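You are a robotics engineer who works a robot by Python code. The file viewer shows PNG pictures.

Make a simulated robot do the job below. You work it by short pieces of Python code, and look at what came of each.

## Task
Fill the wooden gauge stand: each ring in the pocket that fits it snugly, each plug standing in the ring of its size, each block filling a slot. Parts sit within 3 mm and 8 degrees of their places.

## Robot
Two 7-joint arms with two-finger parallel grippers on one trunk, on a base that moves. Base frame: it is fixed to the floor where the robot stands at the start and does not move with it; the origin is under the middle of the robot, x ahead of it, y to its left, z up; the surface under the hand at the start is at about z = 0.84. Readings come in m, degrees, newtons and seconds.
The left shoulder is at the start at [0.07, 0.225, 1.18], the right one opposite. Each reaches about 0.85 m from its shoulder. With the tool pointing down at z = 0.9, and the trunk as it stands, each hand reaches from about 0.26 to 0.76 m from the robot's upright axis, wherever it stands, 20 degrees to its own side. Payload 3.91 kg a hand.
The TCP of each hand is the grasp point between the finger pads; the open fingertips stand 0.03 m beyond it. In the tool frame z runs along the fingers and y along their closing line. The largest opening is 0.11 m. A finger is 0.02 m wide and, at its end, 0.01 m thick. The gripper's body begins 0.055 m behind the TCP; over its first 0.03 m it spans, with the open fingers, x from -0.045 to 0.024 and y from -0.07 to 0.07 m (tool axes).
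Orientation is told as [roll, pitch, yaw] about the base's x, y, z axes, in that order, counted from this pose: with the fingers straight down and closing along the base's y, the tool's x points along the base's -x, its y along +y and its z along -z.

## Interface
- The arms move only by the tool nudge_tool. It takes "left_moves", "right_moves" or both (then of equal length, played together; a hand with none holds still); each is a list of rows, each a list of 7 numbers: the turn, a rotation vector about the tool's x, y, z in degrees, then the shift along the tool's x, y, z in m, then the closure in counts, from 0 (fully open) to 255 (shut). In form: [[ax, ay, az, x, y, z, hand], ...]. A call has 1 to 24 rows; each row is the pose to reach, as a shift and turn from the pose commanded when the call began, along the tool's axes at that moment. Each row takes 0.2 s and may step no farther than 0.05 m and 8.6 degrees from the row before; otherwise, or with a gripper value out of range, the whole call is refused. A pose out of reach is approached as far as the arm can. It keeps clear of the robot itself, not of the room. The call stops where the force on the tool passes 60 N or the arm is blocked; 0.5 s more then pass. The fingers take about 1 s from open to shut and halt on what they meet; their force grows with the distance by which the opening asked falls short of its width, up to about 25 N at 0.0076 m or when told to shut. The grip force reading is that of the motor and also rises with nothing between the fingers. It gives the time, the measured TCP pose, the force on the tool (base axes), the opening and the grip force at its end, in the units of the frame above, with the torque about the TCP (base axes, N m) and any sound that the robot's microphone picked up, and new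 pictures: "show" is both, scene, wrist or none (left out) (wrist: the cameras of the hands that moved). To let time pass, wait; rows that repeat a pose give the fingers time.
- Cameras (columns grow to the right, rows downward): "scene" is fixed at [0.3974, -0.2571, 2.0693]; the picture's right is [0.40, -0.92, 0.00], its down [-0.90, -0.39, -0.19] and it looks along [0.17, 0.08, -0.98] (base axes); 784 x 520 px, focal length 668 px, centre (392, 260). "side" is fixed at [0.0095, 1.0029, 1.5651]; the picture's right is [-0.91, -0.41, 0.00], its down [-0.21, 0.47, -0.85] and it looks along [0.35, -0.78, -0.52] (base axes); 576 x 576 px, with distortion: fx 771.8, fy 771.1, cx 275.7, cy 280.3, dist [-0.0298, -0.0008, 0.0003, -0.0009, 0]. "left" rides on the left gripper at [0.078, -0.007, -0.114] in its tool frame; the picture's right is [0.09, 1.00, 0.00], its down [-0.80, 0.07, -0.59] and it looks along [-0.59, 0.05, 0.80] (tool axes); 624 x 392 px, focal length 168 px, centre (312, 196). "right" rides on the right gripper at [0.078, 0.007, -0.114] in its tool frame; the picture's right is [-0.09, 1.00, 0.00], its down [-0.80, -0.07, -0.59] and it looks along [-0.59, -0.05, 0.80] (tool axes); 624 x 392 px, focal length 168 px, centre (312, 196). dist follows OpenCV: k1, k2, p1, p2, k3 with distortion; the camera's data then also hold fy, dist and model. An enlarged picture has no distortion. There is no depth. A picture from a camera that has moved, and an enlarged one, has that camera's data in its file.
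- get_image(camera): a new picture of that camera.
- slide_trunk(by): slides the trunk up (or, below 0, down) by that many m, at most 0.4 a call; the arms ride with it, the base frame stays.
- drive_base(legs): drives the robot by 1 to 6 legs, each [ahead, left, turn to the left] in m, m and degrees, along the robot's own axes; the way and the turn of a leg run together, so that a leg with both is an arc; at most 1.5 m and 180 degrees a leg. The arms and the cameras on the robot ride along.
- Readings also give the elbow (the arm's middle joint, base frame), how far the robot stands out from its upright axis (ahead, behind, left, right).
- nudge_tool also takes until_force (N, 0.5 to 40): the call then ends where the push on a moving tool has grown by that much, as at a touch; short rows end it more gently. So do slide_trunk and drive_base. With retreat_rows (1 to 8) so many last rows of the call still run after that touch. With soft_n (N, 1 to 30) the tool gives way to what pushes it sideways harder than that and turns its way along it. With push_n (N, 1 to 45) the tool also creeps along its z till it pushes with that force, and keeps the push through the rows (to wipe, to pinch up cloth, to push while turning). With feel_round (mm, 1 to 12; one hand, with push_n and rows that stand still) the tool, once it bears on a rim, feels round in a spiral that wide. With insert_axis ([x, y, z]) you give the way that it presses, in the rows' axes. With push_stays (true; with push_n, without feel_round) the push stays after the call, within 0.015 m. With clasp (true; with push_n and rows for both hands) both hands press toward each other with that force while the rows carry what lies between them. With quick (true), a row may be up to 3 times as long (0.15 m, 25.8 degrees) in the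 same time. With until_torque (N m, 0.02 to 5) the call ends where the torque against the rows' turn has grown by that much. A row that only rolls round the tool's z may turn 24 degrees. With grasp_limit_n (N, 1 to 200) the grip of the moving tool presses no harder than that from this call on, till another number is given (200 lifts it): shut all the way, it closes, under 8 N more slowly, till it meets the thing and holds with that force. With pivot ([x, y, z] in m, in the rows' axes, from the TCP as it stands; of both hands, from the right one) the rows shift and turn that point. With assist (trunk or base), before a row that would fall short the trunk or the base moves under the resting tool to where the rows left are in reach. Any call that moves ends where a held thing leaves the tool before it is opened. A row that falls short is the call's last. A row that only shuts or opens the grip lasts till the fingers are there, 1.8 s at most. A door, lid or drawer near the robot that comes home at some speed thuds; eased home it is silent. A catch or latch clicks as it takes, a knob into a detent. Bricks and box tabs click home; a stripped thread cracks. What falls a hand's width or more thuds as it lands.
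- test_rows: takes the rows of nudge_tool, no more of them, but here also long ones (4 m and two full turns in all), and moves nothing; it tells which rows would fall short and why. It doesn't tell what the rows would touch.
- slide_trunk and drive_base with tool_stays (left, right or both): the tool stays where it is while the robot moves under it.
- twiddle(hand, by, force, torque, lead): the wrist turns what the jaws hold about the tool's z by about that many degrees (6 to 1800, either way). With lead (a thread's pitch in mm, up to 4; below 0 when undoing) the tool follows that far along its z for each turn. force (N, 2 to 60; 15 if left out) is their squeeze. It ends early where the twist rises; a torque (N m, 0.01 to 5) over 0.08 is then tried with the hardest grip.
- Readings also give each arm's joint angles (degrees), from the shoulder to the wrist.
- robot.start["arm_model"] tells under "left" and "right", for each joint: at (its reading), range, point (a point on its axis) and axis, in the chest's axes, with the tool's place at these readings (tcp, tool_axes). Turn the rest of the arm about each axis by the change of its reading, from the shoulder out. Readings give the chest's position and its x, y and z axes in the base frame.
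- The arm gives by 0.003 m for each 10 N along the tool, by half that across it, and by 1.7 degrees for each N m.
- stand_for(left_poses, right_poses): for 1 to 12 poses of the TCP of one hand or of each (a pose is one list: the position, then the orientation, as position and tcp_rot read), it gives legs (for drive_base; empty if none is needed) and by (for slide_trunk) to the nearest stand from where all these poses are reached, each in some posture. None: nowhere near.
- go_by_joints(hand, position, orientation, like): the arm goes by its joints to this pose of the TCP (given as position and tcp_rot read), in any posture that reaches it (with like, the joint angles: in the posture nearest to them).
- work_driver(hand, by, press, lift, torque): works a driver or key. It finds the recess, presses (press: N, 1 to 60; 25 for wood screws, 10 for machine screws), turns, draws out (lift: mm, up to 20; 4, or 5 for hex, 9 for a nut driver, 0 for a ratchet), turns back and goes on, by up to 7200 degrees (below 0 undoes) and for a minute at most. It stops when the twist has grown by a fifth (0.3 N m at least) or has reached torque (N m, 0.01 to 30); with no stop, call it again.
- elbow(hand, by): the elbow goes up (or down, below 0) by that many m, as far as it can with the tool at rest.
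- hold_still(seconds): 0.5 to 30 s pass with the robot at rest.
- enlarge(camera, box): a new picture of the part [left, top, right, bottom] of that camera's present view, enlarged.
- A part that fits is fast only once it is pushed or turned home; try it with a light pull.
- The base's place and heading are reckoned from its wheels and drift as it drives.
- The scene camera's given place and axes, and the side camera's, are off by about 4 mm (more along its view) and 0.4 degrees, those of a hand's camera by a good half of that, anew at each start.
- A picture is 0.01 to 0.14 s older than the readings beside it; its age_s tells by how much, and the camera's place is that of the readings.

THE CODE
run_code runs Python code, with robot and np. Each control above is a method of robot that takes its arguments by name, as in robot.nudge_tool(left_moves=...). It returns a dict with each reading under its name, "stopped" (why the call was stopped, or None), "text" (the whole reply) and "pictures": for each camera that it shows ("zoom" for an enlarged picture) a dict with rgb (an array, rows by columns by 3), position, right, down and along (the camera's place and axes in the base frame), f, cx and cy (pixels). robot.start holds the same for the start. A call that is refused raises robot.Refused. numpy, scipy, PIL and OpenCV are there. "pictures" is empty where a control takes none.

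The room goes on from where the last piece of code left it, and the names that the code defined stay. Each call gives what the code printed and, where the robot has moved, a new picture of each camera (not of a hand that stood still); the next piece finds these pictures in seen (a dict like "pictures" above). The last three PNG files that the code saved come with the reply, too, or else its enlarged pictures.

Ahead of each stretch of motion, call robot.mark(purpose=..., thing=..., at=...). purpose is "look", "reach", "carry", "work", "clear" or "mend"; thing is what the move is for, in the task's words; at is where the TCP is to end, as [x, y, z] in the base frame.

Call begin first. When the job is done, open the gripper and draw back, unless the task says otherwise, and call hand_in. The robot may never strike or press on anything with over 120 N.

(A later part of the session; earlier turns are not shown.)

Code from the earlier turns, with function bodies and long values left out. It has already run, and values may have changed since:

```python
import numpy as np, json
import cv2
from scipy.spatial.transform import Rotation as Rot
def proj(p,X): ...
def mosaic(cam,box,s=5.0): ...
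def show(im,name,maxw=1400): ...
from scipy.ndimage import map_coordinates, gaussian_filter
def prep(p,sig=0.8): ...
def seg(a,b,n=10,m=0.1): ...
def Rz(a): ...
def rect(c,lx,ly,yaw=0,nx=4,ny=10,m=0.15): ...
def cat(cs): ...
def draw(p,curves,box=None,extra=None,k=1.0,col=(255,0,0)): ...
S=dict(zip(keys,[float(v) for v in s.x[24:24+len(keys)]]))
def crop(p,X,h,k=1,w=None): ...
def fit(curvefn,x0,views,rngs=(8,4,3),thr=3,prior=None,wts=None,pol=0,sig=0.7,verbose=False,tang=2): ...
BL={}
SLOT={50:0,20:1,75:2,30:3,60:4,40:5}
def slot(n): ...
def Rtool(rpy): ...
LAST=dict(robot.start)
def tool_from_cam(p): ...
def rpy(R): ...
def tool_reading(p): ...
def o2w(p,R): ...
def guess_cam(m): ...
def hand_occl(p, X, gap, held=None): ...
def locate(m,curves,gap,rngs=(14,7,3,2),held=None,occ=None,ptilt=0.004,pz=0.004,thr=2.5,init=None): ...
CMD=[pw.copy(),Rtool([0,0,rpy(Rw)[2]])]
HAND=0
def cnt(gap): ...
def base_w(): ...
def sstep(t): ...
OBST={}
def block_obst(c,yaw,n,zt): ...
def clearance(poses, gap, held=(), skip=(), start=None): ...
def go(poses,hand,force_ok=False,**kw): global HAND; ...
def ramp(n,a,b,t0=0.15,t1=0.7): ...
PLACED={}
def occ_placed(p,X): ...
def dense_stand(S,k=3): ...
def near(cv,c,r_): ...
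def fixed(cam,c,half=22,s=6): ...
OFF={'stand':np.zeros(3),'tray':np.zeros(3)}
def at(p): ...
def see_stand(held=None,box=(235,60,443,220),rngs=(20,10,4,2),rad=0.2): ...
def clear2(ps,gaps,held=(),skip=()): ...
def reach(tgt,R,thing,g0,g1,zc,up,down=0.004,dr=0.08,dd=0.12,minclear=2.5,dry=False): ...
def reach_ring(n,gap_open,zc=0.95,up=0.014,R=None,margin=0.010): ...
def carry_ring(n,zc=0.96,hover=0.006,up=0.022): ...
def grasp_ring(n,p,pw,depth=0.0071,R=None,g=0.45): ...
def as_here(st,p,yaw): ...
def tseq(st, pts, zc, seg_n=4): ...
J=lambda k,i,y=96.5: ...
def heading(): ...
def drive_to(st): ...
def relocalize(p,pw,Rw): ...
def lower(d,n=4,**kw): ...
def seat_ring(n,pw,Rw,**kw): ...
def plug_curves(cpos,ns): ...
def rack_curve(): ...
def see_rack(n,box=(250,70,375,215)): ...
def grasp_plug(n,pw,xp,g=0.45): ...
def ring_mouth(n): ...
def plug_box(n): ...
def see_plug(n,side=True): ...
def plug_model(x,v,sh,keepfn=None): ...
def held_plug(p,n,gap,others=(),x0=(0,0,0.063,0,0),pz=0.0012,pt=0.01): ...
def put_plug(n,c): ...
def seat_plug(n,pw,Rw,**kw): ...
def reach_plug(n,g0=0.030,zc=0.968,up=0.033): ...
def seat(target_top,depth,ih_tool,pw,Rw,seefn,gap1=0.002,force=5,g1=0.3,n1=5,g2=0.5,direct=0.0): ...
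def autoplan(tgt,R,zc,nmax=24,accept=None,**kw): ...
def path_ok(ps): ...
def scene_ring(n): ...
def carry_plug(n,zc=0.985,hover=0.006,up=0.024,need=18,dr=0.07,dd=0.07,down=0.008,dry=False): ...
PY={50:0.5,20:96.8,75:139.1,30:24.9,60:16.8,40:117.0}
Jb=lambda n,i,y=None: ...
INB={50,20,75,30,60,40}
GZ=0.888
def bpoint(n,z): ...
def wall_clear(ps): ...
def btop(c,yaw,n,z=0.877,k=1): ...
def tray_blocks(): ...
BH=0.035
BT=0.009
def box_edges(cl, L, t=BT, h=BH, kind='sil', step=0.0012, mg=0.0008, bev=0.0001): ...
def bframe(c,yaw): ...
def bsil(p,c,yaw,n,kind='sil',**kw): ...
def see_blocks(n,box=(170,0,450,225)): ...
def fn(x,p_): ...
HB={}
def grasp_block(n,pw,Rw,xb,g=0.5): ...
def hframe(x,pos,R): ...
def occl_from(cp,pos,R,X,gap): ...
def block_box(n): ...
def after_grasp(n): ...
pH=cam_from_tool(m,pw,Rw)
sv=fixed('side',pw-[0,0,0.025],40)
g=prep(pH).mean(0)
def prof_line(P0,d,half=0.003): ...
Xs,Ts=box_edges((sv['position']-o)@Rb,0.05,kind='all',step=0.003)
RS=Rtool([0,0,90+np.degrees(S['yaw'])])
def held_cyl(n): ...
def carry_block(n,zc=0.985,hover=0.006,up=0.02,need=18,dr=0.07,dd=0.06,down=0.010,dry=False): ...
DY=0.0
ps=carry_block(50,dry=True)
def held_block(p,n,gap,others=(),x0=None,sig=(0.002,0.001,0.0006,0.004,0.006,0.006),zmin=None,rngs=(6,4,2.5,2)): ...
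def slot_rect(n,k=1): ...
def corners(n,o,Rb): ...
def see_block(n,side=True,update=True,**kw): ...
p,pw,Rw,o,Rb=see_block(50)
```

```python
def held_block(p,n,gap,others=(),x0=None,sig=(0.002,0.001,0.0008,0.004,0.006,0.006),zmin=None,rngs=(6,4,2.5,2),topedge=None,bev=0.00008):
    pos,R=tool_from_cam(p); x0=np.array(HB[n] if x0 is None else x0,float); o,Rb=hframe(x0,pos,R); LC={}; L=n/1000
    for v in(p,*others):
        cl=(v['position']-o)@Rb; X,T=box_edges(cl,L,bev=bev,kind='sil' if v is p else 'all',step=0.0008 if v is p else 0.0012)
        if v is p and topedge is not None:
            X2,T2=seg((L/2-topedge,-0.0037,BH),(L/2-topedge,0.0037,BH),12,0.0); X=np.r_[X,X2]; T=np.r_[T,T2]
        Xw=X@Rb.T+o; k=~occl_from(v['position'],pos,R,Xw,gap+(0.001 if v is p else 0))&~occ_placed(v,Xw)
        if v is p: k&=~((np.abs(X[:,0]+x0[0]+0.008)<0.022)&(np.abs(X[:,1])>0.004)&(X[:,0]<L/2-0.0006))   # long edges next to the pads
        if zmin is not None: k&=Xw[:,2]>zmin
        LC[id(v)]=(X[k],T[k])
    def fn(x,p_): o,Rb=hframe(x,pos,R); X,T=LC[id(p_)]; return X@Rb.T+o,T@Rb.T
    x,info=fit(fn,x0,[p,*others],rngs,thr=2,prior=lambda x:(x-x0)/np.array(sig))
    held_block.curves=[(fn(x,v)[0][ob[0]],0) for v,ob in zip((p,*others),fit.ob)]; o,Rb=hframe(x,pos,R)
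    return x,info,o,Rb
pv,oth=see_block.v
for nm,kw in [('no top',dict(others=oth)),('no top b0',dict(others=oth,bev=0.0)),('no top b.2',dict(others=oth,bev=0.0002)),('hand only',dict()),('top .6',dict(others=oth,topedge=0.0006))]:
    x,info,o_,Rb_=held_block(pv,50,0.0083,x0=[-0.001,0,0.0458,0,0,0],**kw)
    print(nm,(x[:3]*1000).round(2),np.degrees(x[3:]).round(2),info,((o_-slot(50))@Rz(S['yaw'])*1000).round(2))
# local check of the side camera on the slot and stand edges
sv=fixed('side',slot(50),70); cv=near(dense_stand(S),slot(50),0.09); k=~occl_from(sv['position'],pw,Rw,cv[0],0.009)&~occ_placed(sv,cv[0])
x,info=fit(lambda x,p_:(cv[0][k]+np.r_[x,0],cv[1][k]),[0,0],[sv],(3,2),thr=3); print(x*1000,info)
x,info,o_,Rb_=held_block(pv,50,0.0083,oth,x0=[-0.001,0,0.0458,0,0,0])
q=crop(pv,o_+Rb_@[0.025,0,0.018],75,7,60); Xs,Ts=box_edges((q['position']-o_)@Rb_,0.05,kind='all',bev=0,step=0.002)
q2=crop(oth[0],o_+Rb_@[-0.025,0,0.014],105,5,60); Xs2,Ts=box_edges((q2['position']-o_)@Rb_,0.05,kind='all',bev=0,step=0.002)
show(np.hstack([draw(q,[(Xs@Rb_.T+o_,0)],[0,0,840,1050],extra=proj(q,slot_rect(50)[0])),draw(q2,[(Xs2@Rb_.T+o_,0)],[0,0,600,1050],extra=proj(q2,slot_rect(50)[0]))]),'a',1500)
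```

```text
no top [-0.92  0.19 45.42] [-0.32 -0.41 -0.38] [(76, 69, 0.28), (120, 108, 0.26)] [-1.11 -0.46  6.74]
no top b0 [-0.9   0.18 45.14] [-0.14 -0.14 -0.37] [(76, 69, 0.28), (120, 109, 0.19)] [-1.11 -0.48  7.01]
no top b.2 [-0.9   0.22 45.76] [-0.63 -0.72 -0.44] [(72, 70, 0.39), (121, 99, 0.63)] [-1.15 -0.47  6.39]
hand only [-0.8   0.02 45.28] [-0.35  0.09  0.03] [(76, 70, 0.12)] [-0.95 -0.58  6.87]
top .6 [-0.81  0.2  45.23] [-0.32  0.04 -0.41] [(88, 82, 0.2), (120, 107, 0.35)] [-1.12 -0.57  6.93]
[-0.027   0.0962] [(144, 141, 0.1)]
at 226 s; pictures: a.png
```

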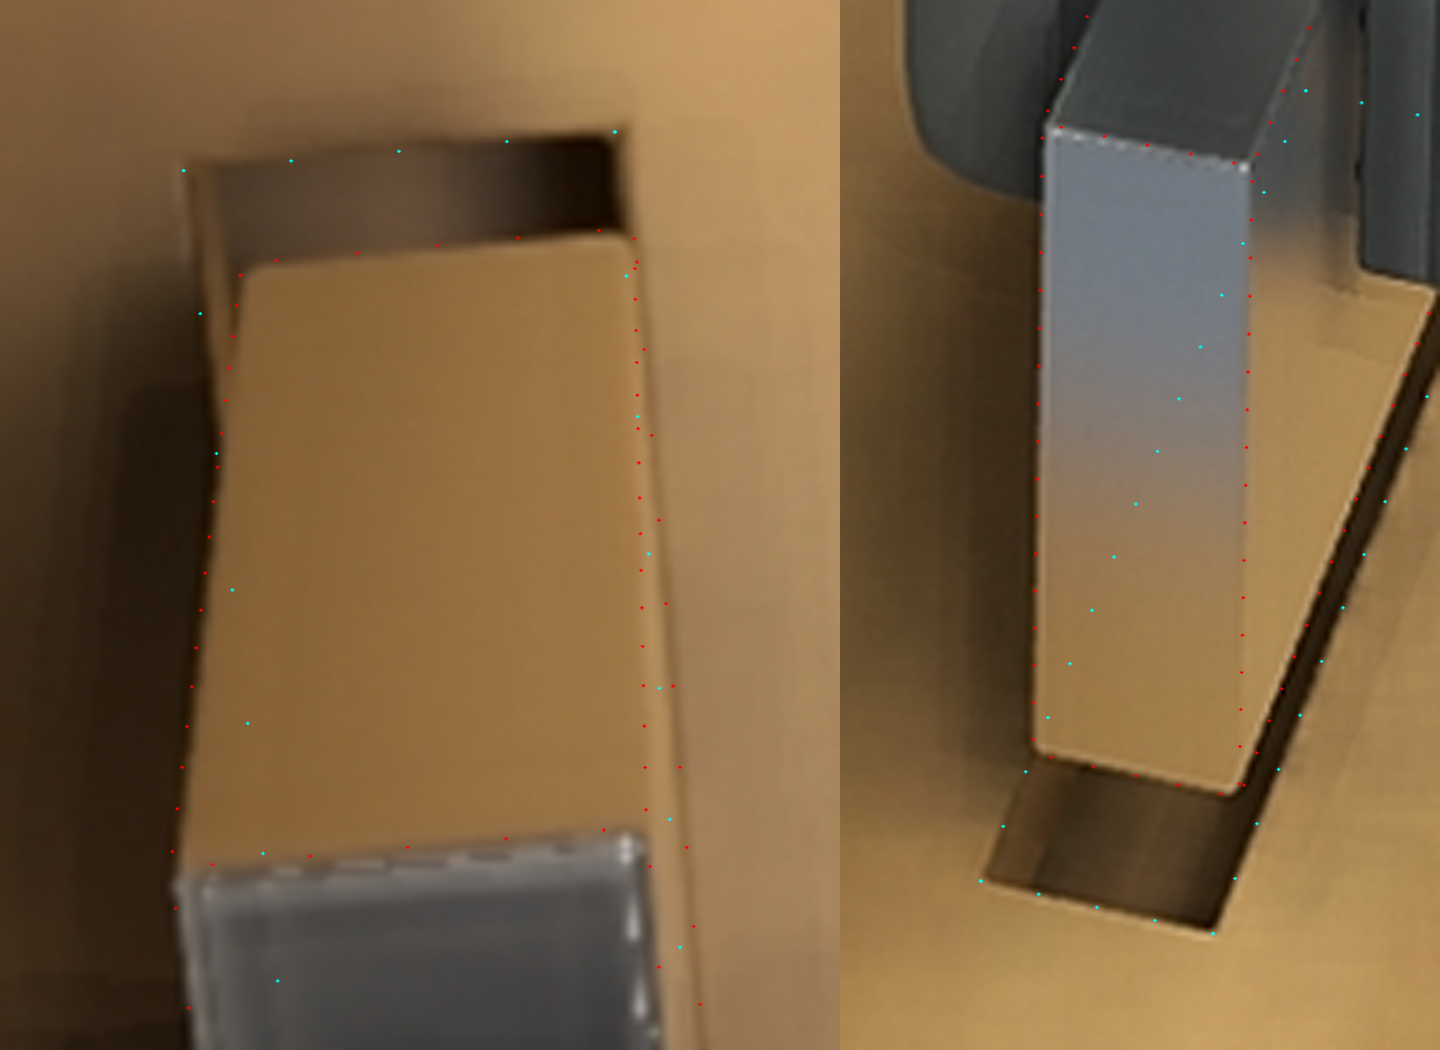

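```python
held_block.__defaults__=((),None,(0.002,0.001,0.0008,0.004,0.006,0.006),None,(6,4,2.5,2),None,0.00004)
BLOG=[]
def rel_yaw(Rb): return np.degrees(Rot.from_matrix(Rz(S['yaw']-np.pi/2).T@Rb).as_rotvec())[2]
def to_rim(n,pw,o,Rb,gap1=0.0018,g=0.5,gy=0.6,n1=5):
    e0=pw-CMD[0]; ep=g*e0+(1-g)*OFF['stand']; ep[2]=min(e0[2],ep[2])
    low=corners(n,o,Rb)[:,2].min()-(o[2]-S['z'])
    end=slot(n)+[0,0,gap1-low]-(o-pw)-ep; R1=Rz(-np.radians(gy*rel_yaw(Rb)))@CMD[1]
    p0,R0=CMD[0].copy(),CMD[1]; d=end-p0; rv=Rot.from_matrix(R1@R0.T).as_rotvec(); ps=[]
    for i in range(n1):
        f=min(1,(i+1)/(0.6*n1)); ps.append((p0+np.r_[d[:2]*f,d[2]*(0.7*sstep((i+1)/n1)+0.3*(i+1)/n1)],Rot.from_rotvec(rv*f).as_matrix()@R0))
    print('step',(d*1000).round(2)); BLOG.append([n,'hover',e0.copy(),rel_yaw(Rb)]); to_rim.ep=ep
    return go(ps,HAND)
x,info,o,Rb=held_block(pv,50,0.0083,oth,x0=[-0.001,0,0.0455,0,0,0]); HB[50]=x
r=to_rim(50,pw,o,Rb)
p,pw,Rw,o,Rb=see_block(50); print((corners(50,o,Rb)*1000).round(2))
```

```text
step [ 0.59  0.37 -4.86]
5 rows 1.2 s t 226.8 stop: None pos [0.2887, 0.3029, 0.9124] [0.1, 0.0, 95.6] F [-0.4, -0.7, -1.0] T [0.0, 0.0, 0.02] gap 0.0083 25.2 q [-56.7, 141.6, 31.6, 99.4, -50.6, 19.6, 145.5] chest [0.0643, -0.2193, 1.2207] {"right joints allow a turn about the tool's z of": [30.0, -320.0]}
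fit (152, 151, 0.18) [0.24 0.18 0.07] W [0.2786 0.305  0.9106] [ 0.09  0.01 96.48] W-cmd [-0.58 -0.5   1.66] W-reading [-2.2   0.48 -0.09]
in hand [-0.91  0.   45.21] [-0.19 -0.27  0.06] [(78, 78, 0.11), (118, 110, 0.36)] [0.05 0.02 0.07] [0.05 0.13 0.03]
off across/along/up [ 0.02 -0.27  3.59] roll/pitch/yaw [-0.28  0.26 -0.06]
[[  4.5  -25.28   3.46]
 [ -4.5  -25.27   3.5 ]
 [  4.55  24.72   3.69]
 [ -4.45  24.73   3.73]]
at 227 s; pictures: scene, right, side, a.png
```

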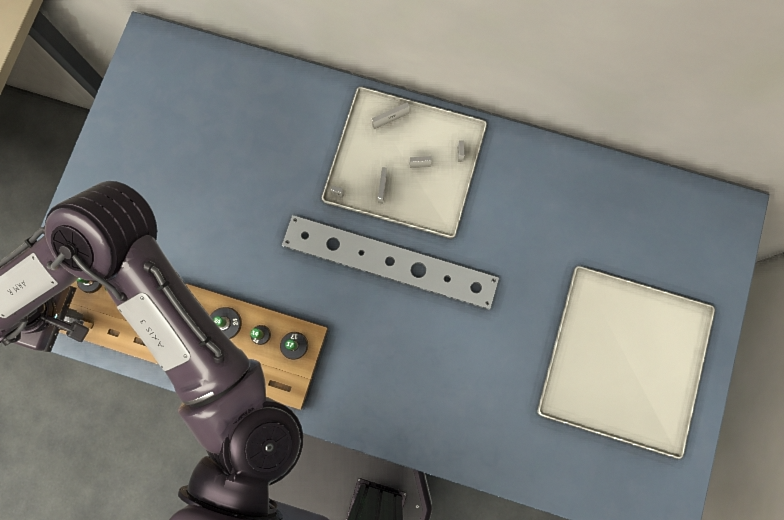

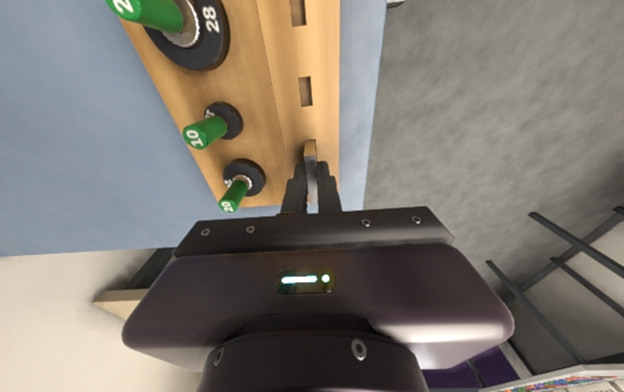

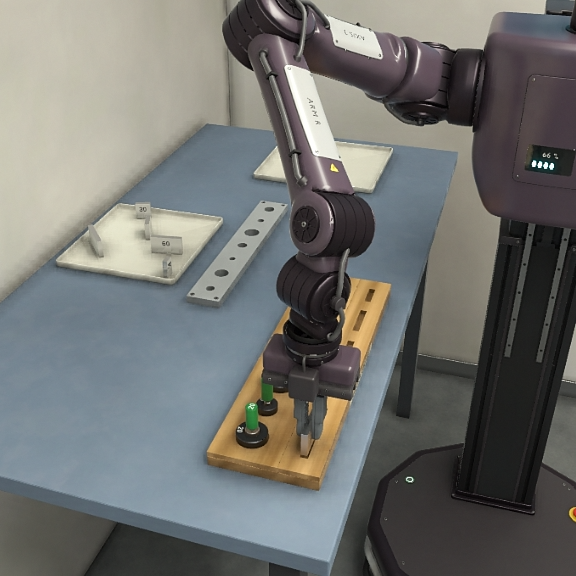

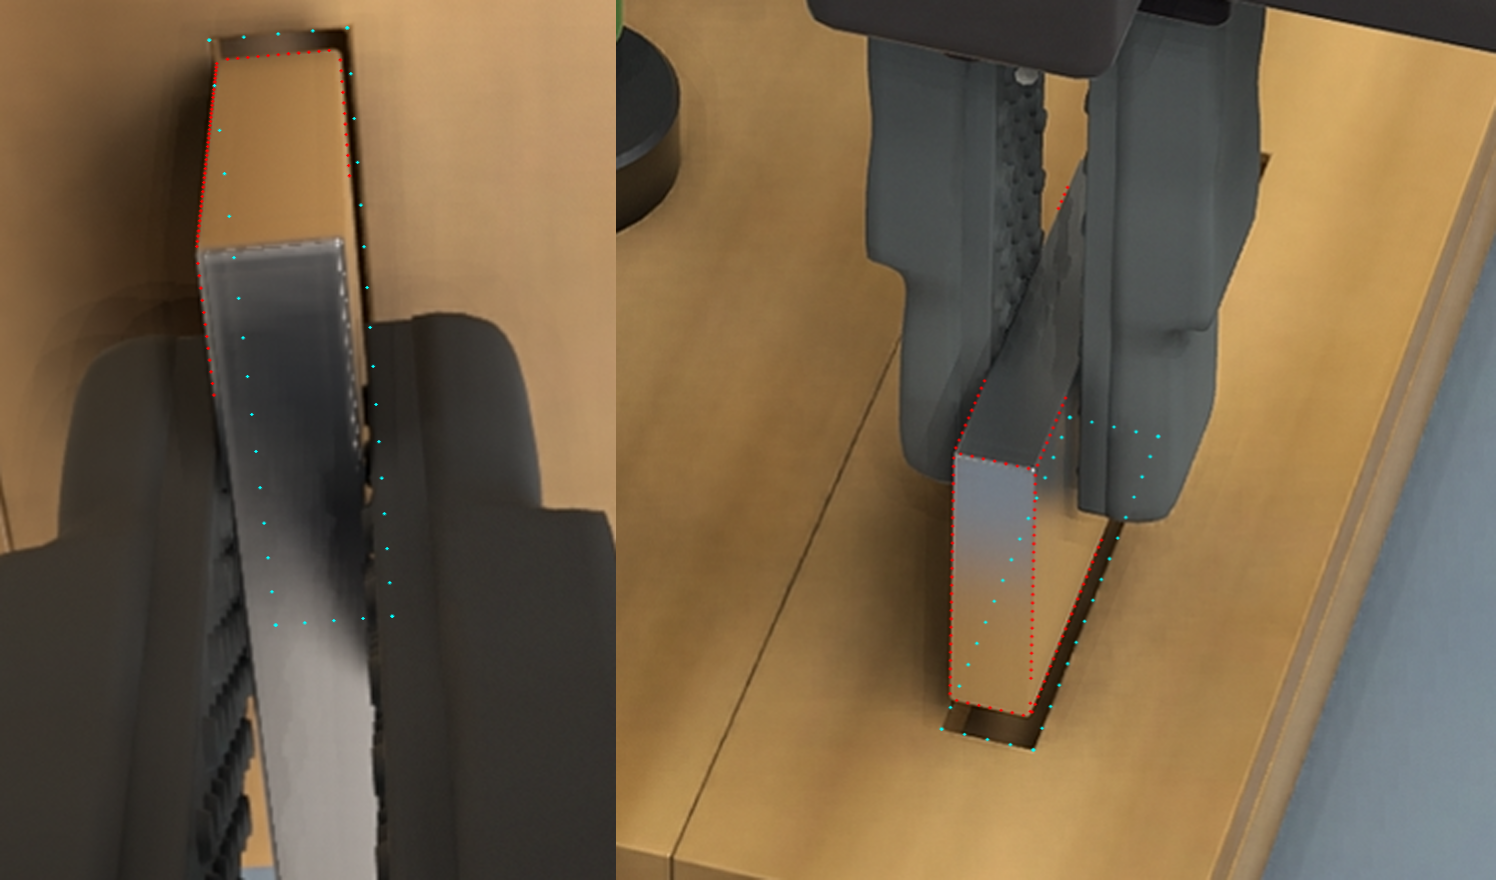

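```python
def put_block(n,pw,o,Rb,g=0.6,force=5,gy=0.0,extra=0.0012):
    e1=pw-CMD[0]; BLOG.append([n,'rim',e1.copy(),rel_yaw(Rb)]); p0,R0=CMD[0].copy(),CMD[1]
    d=slot(n)-[0,0,0.008]-o; d[:2]*=g; rv=np.array([0,0,-np.radians(gy*rel_yaw(Rb))]); print('step',(d*1000).round(2))
    k=max(3,int(np.ceil(abs(d[2])/0.004))); fs=list((np.arange(1,k+2)/(k+1))**1.35)
    R1=Rot.from_rotvec(rv).as_matrix()@R0
    ps=[(p0+np.r_[d[:2],d[2]*f],R1) for f in fs]+[(p0+d-[0,0,extra],R1)]
    r=go(ps,HAND,until_force=force)
    p,pw,Rw,o,Rb=see_block(n,sig=(0.0004,0.0003,0.0004,0.003,0.004,0.004),update=False); BLOG.append([n,'in',pw-CMD[0],rel_yaw(Rb)])
    e=e1.copy()
    if r['stopped']: CMD[0][2]=pw[2]-e1[2]
    e[:2]=0.4*e[:2]+0.6*(pw-CMD[0])[:2]; e[2]=min(e[2],0.001); OFF['stand']=e
    return p,pw,Rw,o,Rb
p,pw,Rw,o,Rb=put_block(50,pw,o,Rb)
```

```text
step [ -0.03   0.16 -11.59]
5 rows 1.7 s t 228.5 stop: stopped in row 5 (right hand): the force on the tool changed by as much as was asked; the commanded pose now lies on the row's line, as far along as the tool got pos [0.2899, 0.3034, 0.9011] [0.1, 0.1, 95.6] F [-0.2, -0.5, -0.4] T [0.02, -0.03, 0.02] gap 0.0083 25.2 q [-58.4, 141.9, 31.6, 98.7, -49.5, 18.8, 145.5] chest [0.0643, -0.2194, 1.2207] {"right joints allow a turn about the tool's z of": [30.0, -320.0], 'stopped in row 5 (right hand)': "the force on the tool changed by as much as was asked; the commanded pose now lies on the row's line, as far along as the tool got"}
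fit (129, 129, 0.24) [0.29 0.29 0.07] W [0.2786 0.3047 0.8994] [ 0.19 -0.   96.49] W-cmd [-0.54 -0.89  3.32] W-reading [-1.15  0.61 -0.17]
in hand [-1.    0.02 45.23] [-0.2  -0.29 -0.04] [(45, 45, 0.11), (68, 61, 0.29)] [0.17 0.04 0.13] [0.08 0.18 0.07]
off across/along/up [-0.09 -0.4  -7.57] roll/pitch/yaw [-0.39  0.29  0.05]
at 228 s; pictures: scene, right, side, a.png
```

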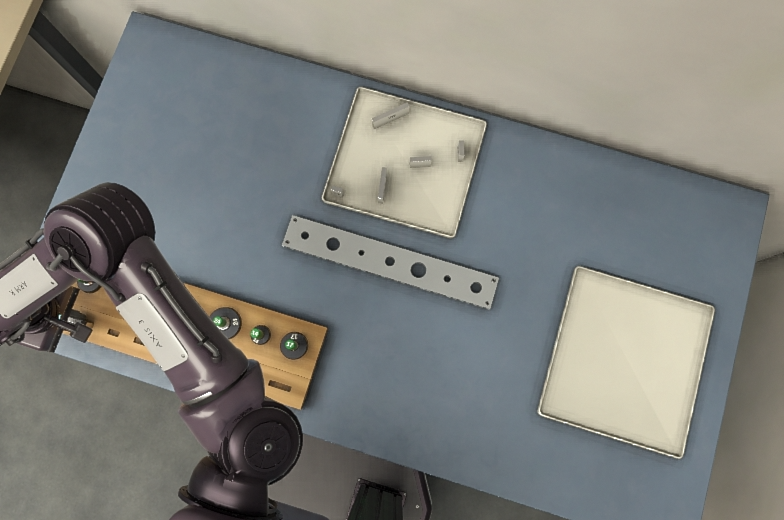

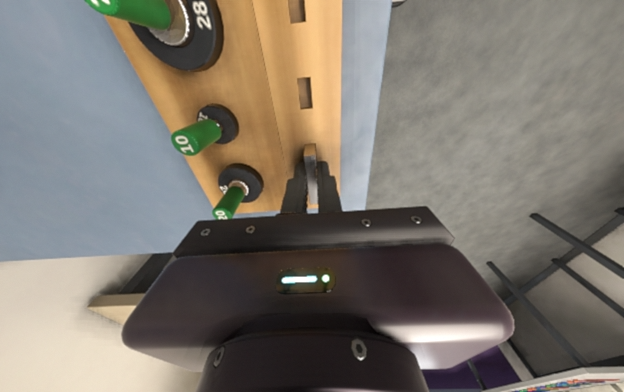

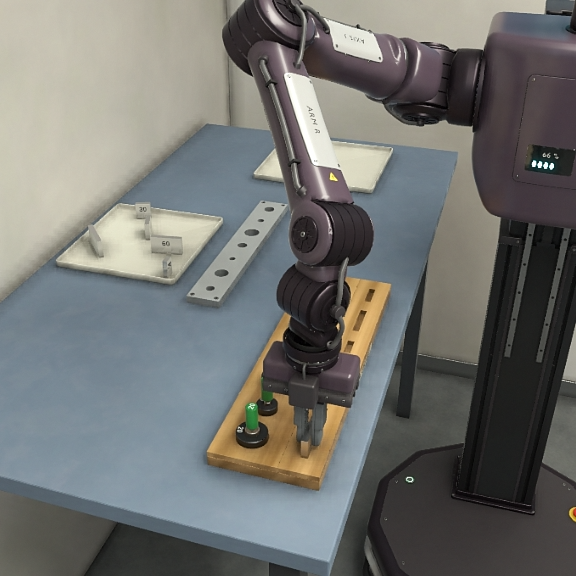

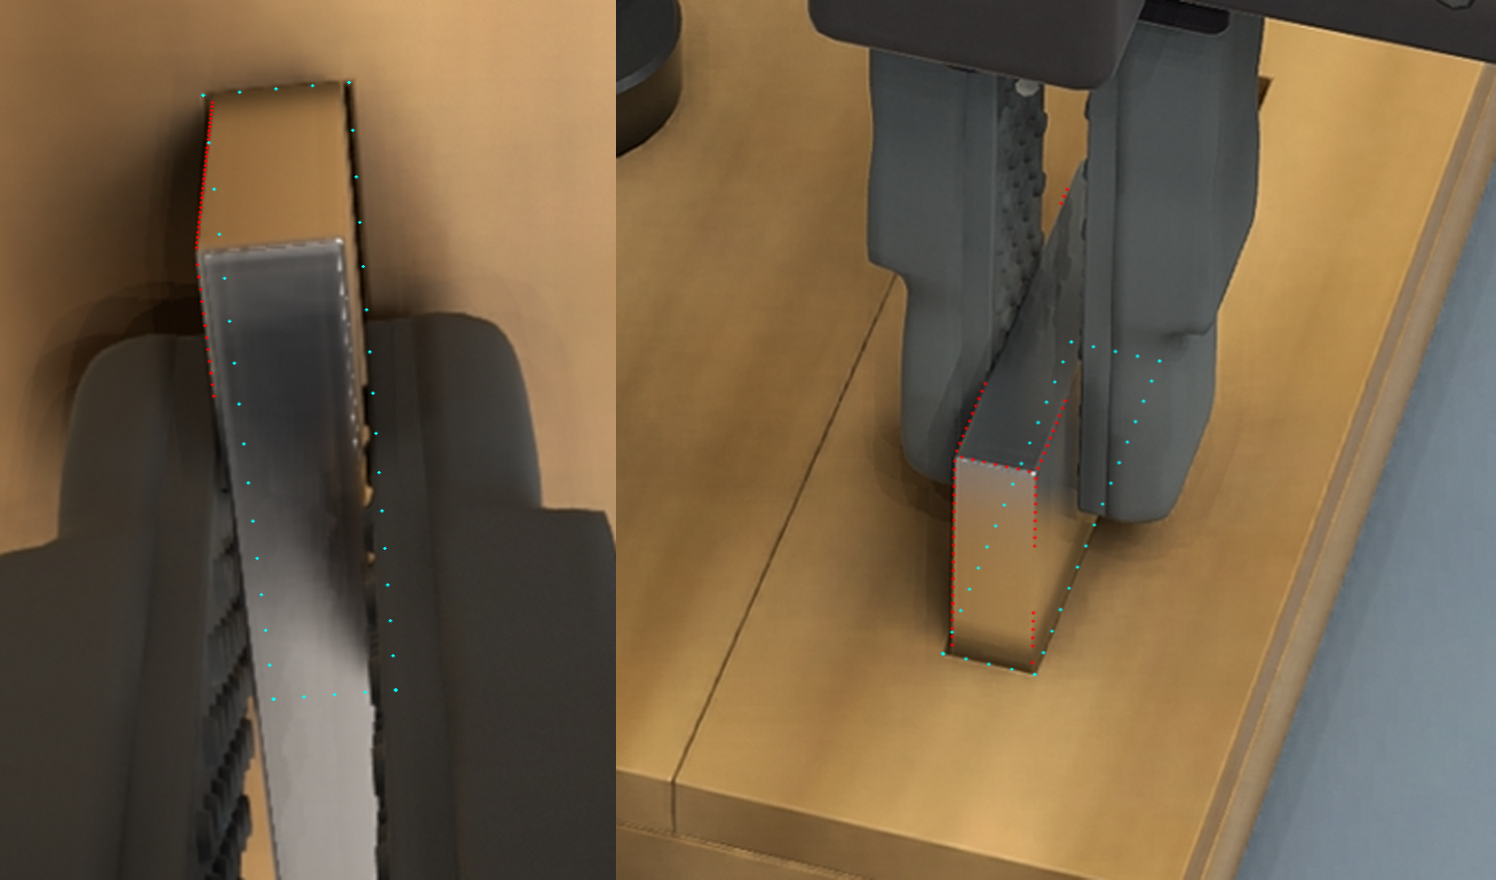

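```python
def placed_block(n):
    cy=block_obst(slot(n),S['yaw'],n,S['z']-0.008+BH); OBST['s%d'%n]=cy
    PLACED['s%d'%n]=[(a,b,0.0045,S['z'],zt) for a,b,_,zt in cy]
def reach_block(n,g0=0.027,g1=0.029,zc=0.975,up=0.026,dr=0.05,dd=0.14,dry=False,back=0.0,zpre=0.917):
    R=Rtool([0,0,PY[n]]); tgt=bpoint(n,zpre)+R@[-back,0,0]-OFF['tray']
    ps=autoplan(tgt,R,zc,23,up=up,down=0.004,dr=dr,dd=dd)
    h0=cnt(g0); hs=[h0]+ramp(len(ps),h0,cnt(g1),0.3,0.7); ps=[(CMD[0].copy(),CMD[1])]+ps
    cl=clear2(ps,[0.11*(1-h/255) for h in hs]); print(cl,'wall',wall_clear(ps)); assert cl[0][1]>4 and wall_clear(ps)>12
    if dry: return ps
    robot.mark(purpose='reach',thing='block %d'%n,at=at(bpoint(n,GZ)))
    return go(ps,hs)
placed_block(50)
ps=reach_block(20,g1=0.027,dry=True)
for p_,R_ in ps[:12]: print(p_,rpy(R_)[2].round(1))
print(tseq(base_w(),[(bpoint(20,GZ),96.8,'20a'),(slot(20)+[0,0,0.038],96.5,'20b')],0.985))
```

```text
w 0.0 1 rows 18 a 0.01 L 0.599
[('s50', 6.5), ('b20', 9.6), ('r20', 21.4), ('p10', 25.6)] wall 180.0
[0.2791 0.3056 0.8978] 96.3
[0.2791 0.3056 0.9054] 96.3
[0.2791 0.3056 0.9223] 96.3
[0.2834 0.3022 0.9472] 96.3
[0.2978 0.2909 0.9674] 96.3
[0.3186 0.2744 0.975 ] 96.3
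[0.3466 0.2522 0.975 ] 96.3
[0.3815 0.2245 0.975 ] 96.4
[0.4183 0.1954 0.975 ] 96.4
[0.4551 0.1663 0.975 ] 96.5
[0.4919 0.1372 0.975 ] 96.5
[0.5286 0.1081 0.975 ] 96.6
ok
at 228 s; pictures: scene, side
```

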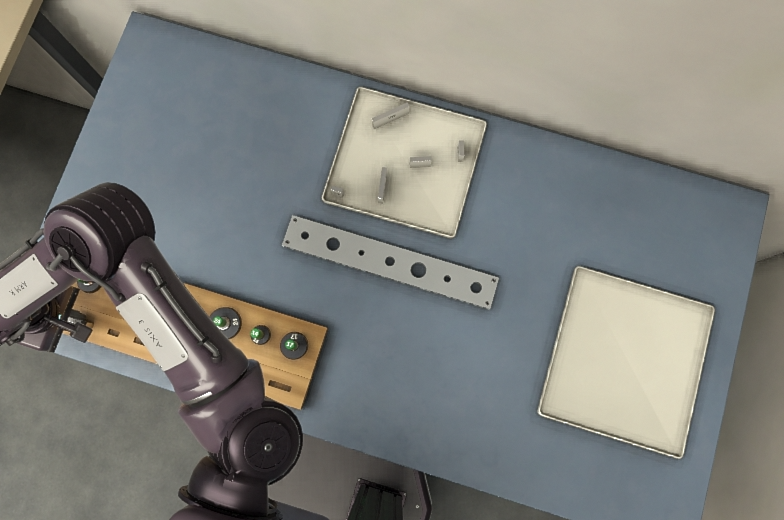

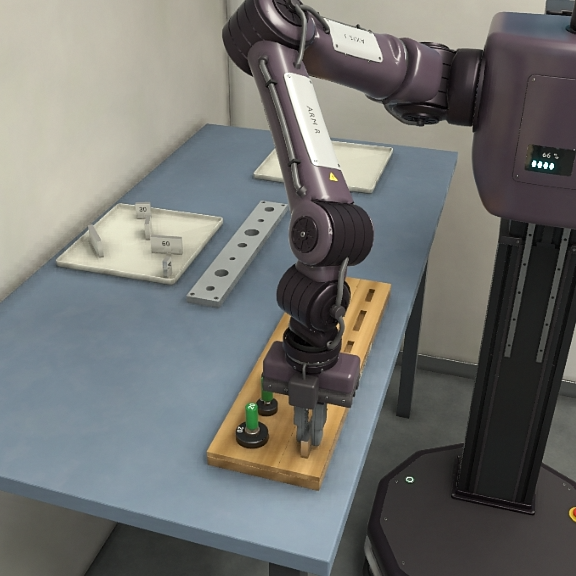

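```python
r=reach_block(20,g1=0.027)
def see_blocks(n,box=(170,0,450,225)):
    m=mosaic('right',box,5); g=guess_cam(m); gap=LAST['right_finger_gap']; p=g
    def sil(p,k):
        X,T=bsil(p,BL[k]['c'],BL[k]['yaw'],k,step=0.0015,bev=0.00004); kk=X[:,2]>0.848; return X[kk],T[kk]
    for rngs in[(20,10,5),(4,2)]:
        cv=cat([sil(p,k) for k in sorted(INB)]+[rack_curve()]+([TRAYC] if TRAYC is not None else []))
        p,info=locate(m,cv,gap,rngs,init=p,ptilt=0.0015,pz=0.002)
    pw,Rw=tool_from_cam(p); print('fit',info,(locate.sd[:3]*1000).round(2),'W',pw,rpy(Rw).round(2),'W-cmd',((pw-CMD[0])*1000).round(2),'W-reading',((pw-o2w(*tool_reading(m))[0])*1000).round(2))
    ok0=locate.ok.copy()
    o,R_=bframe(BL[n]['c'],BL[n]['yaw']); X,T=box_edges((p['position']-o)@R_,n/1000,bev=0.00004,step=0.0008)
    sg=np.sign(((p['position']-o)@R_)[0]); X2,T2=seg((sg*(n/2000-0.00025),-0.0037,BH),(sg*(n/2000-0.00025),0.0037,BH),8,0.0); X=np.r_[X,X2]; T=np.r_[T,T2]
    k=~hand_occl(p,X@R_.T+o,gap)&(X[:,2]>0.006); X,T=X[k],T[k]
    def fn(x,p_): o,R_=bframe(x[:2],x[2]); return X@R_.T+o,T@R_.T
    x,inf=fit(fn,[*BL[n]['c'],BL[n]['yaw']],[p],(6,3,2),thr=2)
    print('block',x[:2],'vs model',((x[:2]-BL[n]['c'])*1000).round(2),np.degrees(x[2]-BL[n]['yaw']).round(2),inf)
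    show(draw(p,[(cv[0][ok0],0)],[0,0,1400,1125],extra=proj(p,fn(x,p)[0])),'a')
    return p,pw,Rw,x
TRAYC=None
p,pw,Rw,xb=see_blocks(20)
```

```text
w 0.0 1 rows 18 a 0.01 L 0.599
[('s50', 6.5), ('b20', 9.6), ('r20', 21.4), ('p10', 25.6)] wall 180.0
19 rows 5.3 s t 233.8 stop: None pos [0.6924, -0.0236, 0.9195] [0.1, -0.3, 96.0] F [-0.3, -0.3, 0.2] T [0.0, 0.0, 0.02] gap 0.0277 0.0 q [29.5, 129.7, -83.2, 102.4, -38.1, 24.4, 77.6] chest [0.0645, -0.2221, 1.2195] {"right joints allow a turn about the tool's z of": [110.0, -300.0]}
fit (242, 210, 0.2) [0.1  0.12 0.06] W [ 0.6858 -0.0152  0.9169] [ 0.21  0.02 97.08] W-cmd [-0.11  1.24  0.31] W-reading [-0.92  2.27 -0.43]
block [ 0.6862 -0.0161] vs model [-0.01 -0.05] 0.24 [(114, 96, 0.34)]
at 234 s; pictures: scene, right, side, a.png
```

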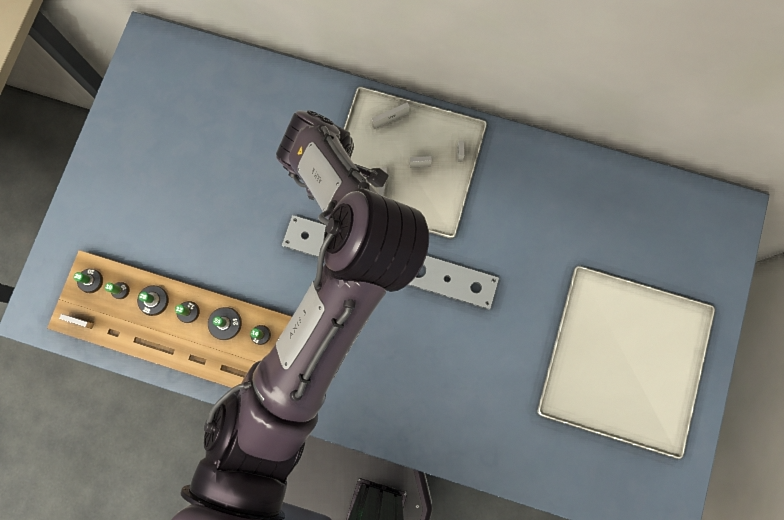

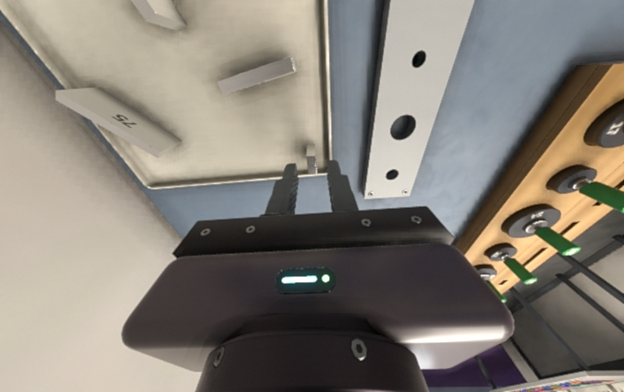

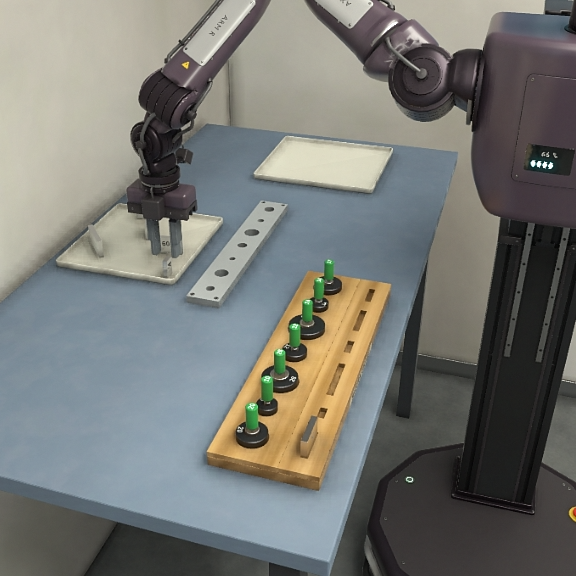

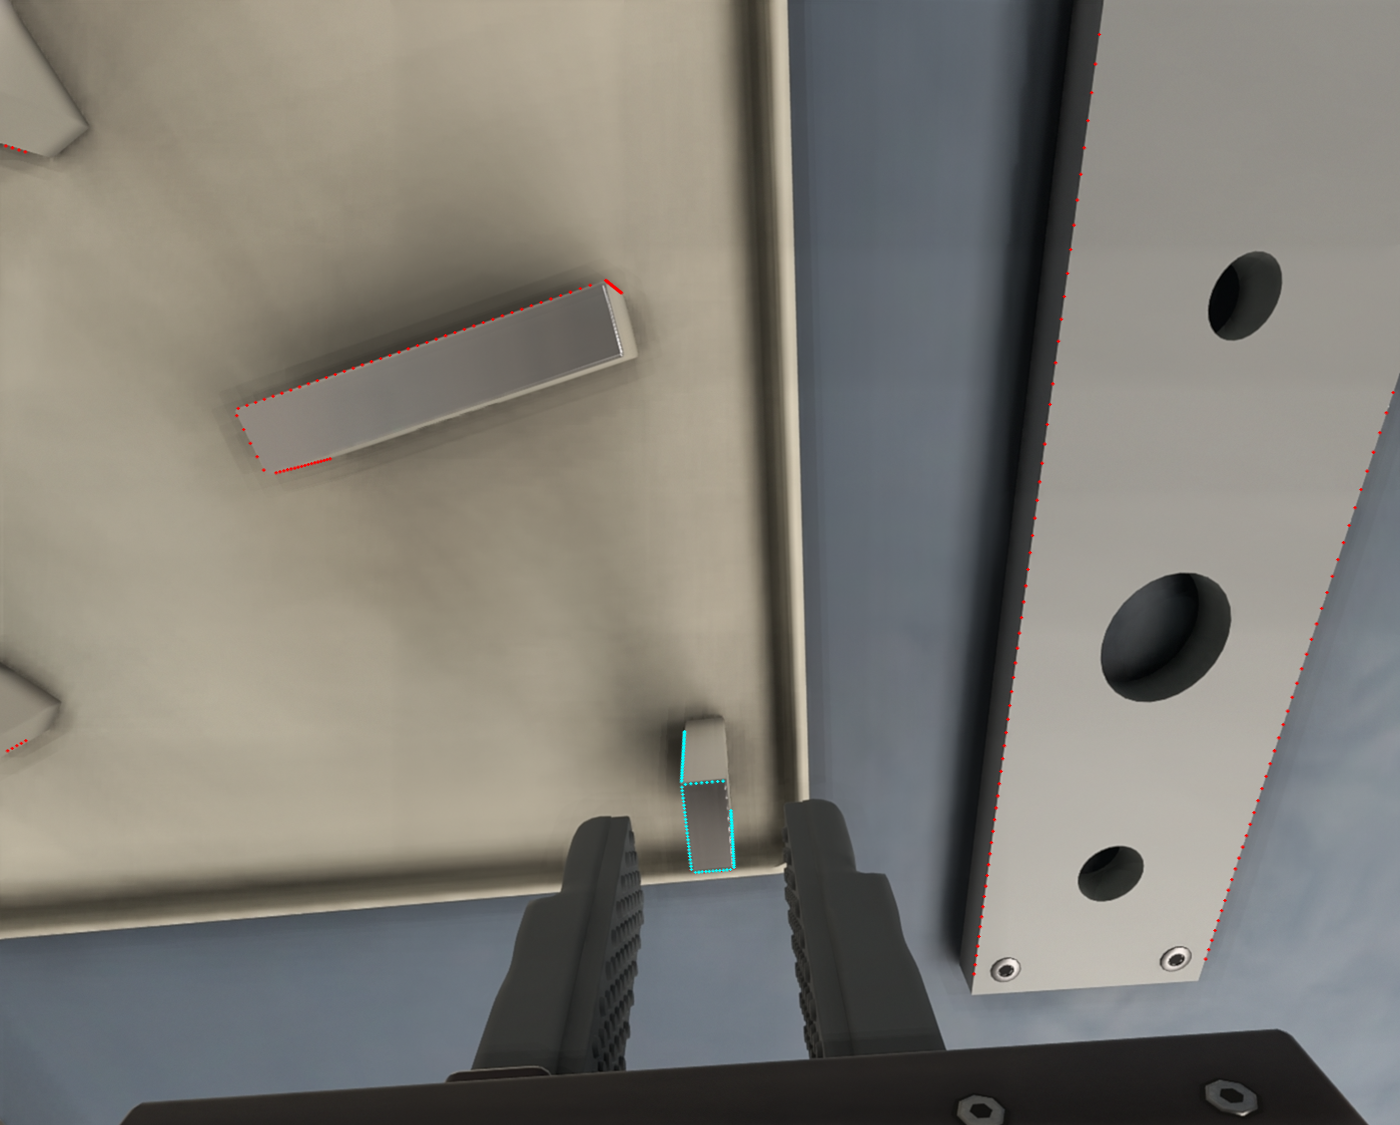

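```python
def after_grasp(n):
    m=mosaic('right',(170,0,450,225),5); g=guess_cam(m); gap=LAST['right_finger_gap']; p=g
    def sil(p,k):
        X,T=bsil(p,BL[k]['c'],BL[k]['yaw'],k,step=0.0015,bev=0.00004); kk=X[:,2]>0.848; return X[kk],T[kk]
    for rngs in[(20,10,5),(4,2)]:
        cv=cat([sil(p,k) for k in sorted(INB)]+[rack_curve()]+([TRAYC] if TRAYC is not None else []))
        p,info=locate(m,cv,gap,rngs,init=p,ptilt=0.0015,pz=0.002,held=block_box(n))
    pw,Rw=tool_from_cam(p); print('fit',info,(locate.sd[:3]*1000).round(2),'W',pw,rpy(Rw).round(2),'W-cmd',((pw-CMD[0])*1000).round(2))
    x0=HB[n].copy(); x0[:3]=Rw.T@(np.r_[BL[n]['c'],0.8422]-pw); x0[1]=0; print('expected',(x0[:3]*1000).round(2))
    sv=fixed('side',pw-[0,0,0.025],40)
    x,inf,o,Rb=held_block(p,n,gap,(),x0=x0,sig=(0.001,0.0005,0.0001,0.003,0.001,0.003),zmin=0.848,topedge=0.0003)
    print('in hand',(x[:3]*1000).round(2),np.degrees(x[3:]).round(2),inf); HB[n]=np.r_[0.5*(x[:3]+x0[:3]),0,0,0]
    q=crop(p,o+[0,0,0.025],200,2.2,140); Xs,Ts=box_edges((sv['position']-o)@Rb,n/1000,kind='all')
    show(np.hstack([draw(q,held_block.curves[:1],[0,0,616,880]),cv2.resize(draw(sv,[(Xs@Rb.T+o,0)],[0,0,478,478],k=1.84),(880,880))]),'a',1500)
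    return pw,Rw
grasp_block(20,pw,Rw,xb)
pw,Rw=after_grasp(20)
ps=carry_block(20,dry=True)
```

```text
[('b20', 7.0), ('b60', 58.7), ('b75', 115.3)] 179.8
5 rows 2.0 s t 235.8 stop: None pos [0.6921, -0.0236, 0.8898] [0.2, -0.2, 96.0] F [0.6, 1.1, 0.2] T [0.0, 0.02, -0.01] gap 0.0081 25.2 q [29.9, 125.8, -86.1, 100.7, -35.8, 22.1, 77.9] chest [0.0645, -0.2221, 1.2195] {"right joints allow a turn about the tool's z of": [110.0, -300.0]}
fit (153, 149, 0.25) [0.12 0.11 0.1 ] W [ 0.6857 -0.0164  0.888 ] [ 0.35  0.08 97.14] W-cmd [-0.4   0.55  0.34]
expected [-0.26  0.   45.77]
in hand [ 0.81  0.17 45.79] [-0.01  0.    0.01] [(28, 28, 0.14)]
    20 [('p28', 24.2), ('s50', 26.4), ('p10', 30.5)]
w 0.3 1 rows 20 a 0.0075 L 0.592
[('p28', 24.2), ('s50', 26.4), ('p10', 30.5)] 179.8
at 236 s; pictures: scene, right, side, a.png
```

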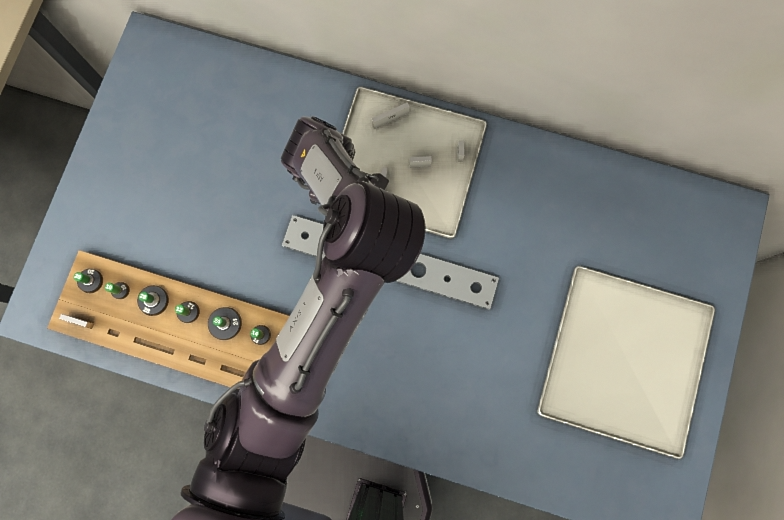

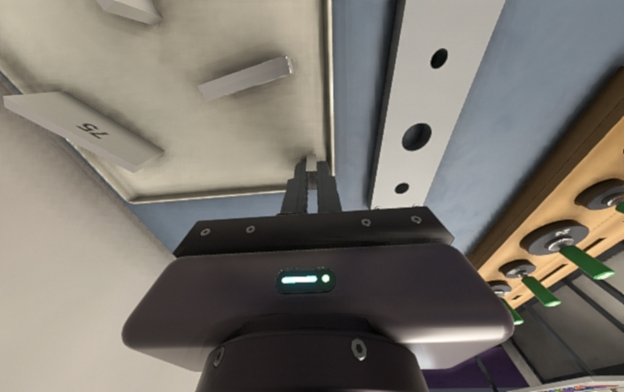

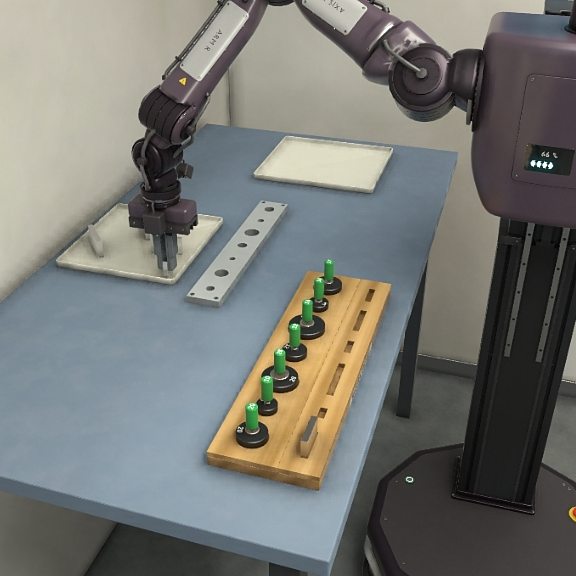

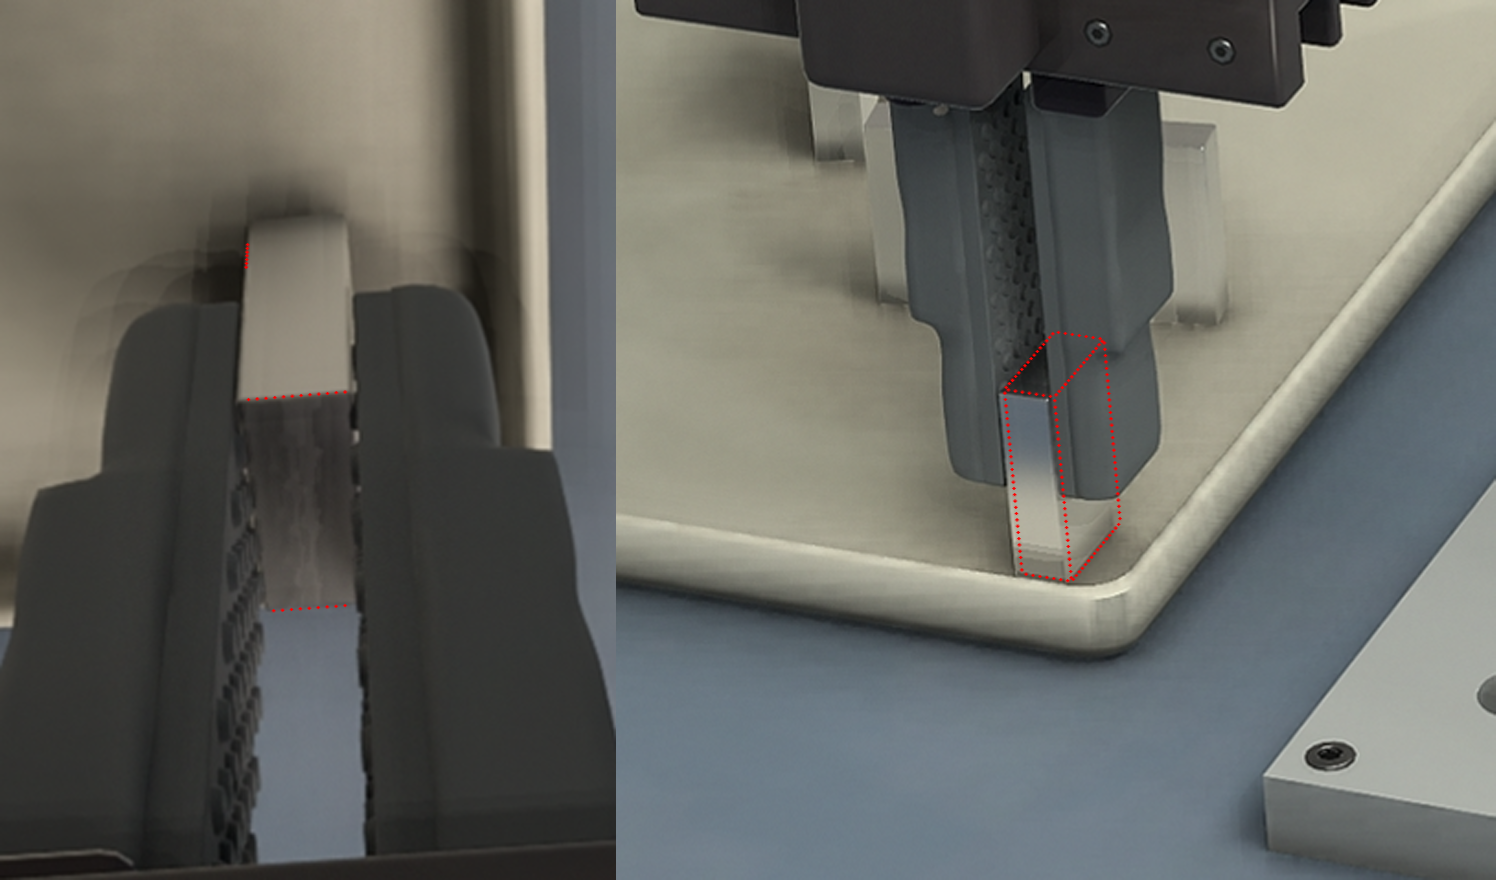

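```python
HB[20]=np.array([0.0005,0.0001,0.0455,0,0,0])
r=carry_block(20,hover=0.005)
p,pw,Rw,o,Rb=see_block(20,topedge=0.0004)
```

```text
w 0.3 1 rows 20 a 0.0075 L 0.593
[('p28', 24.3), ('s50', 26.4), ('p10', 30.5)] 179.8
20 rows 4.6 s t 240.4 stop: None pos [0.2965, 0.2412, 0.9143] [0.1, -0.3, 95.9] F [-0.2, 0.0, -0.8] T [-0.01, 0.0, 0.01] gap 0.0081 25.0 q [-49.3, 135.3, 26.9, 113.9, -50.4, 13.2, 148.8] chest [0.0628, -0.221, 1.2214] {"right joints allow a turn about the tool's z of": [30.0, -320.0]}
fit (129, 125, 0.16) [0.25 0.22 0.1 ] W [0.2862 0.2427 0.9127] [-0.09 -0.28 96.76] W-cmd [-0.14 -0.03  1.38] W-reading [-1.29  1.42  0.12]
in hand [ 0.04 -0.02 46.77] [ 0.03 -0.59  0.14] [(45, 42, 0.24), (39, 36, 0.38)] [0.04 0.03 0.05] [0.19 0.09 0.14]
off across/along/up [0.69 1.35 4.12] roll/pitch/yaw [0.11 0.88 0.13]
at 240 s; pictures: scene, right, side, a.png
```

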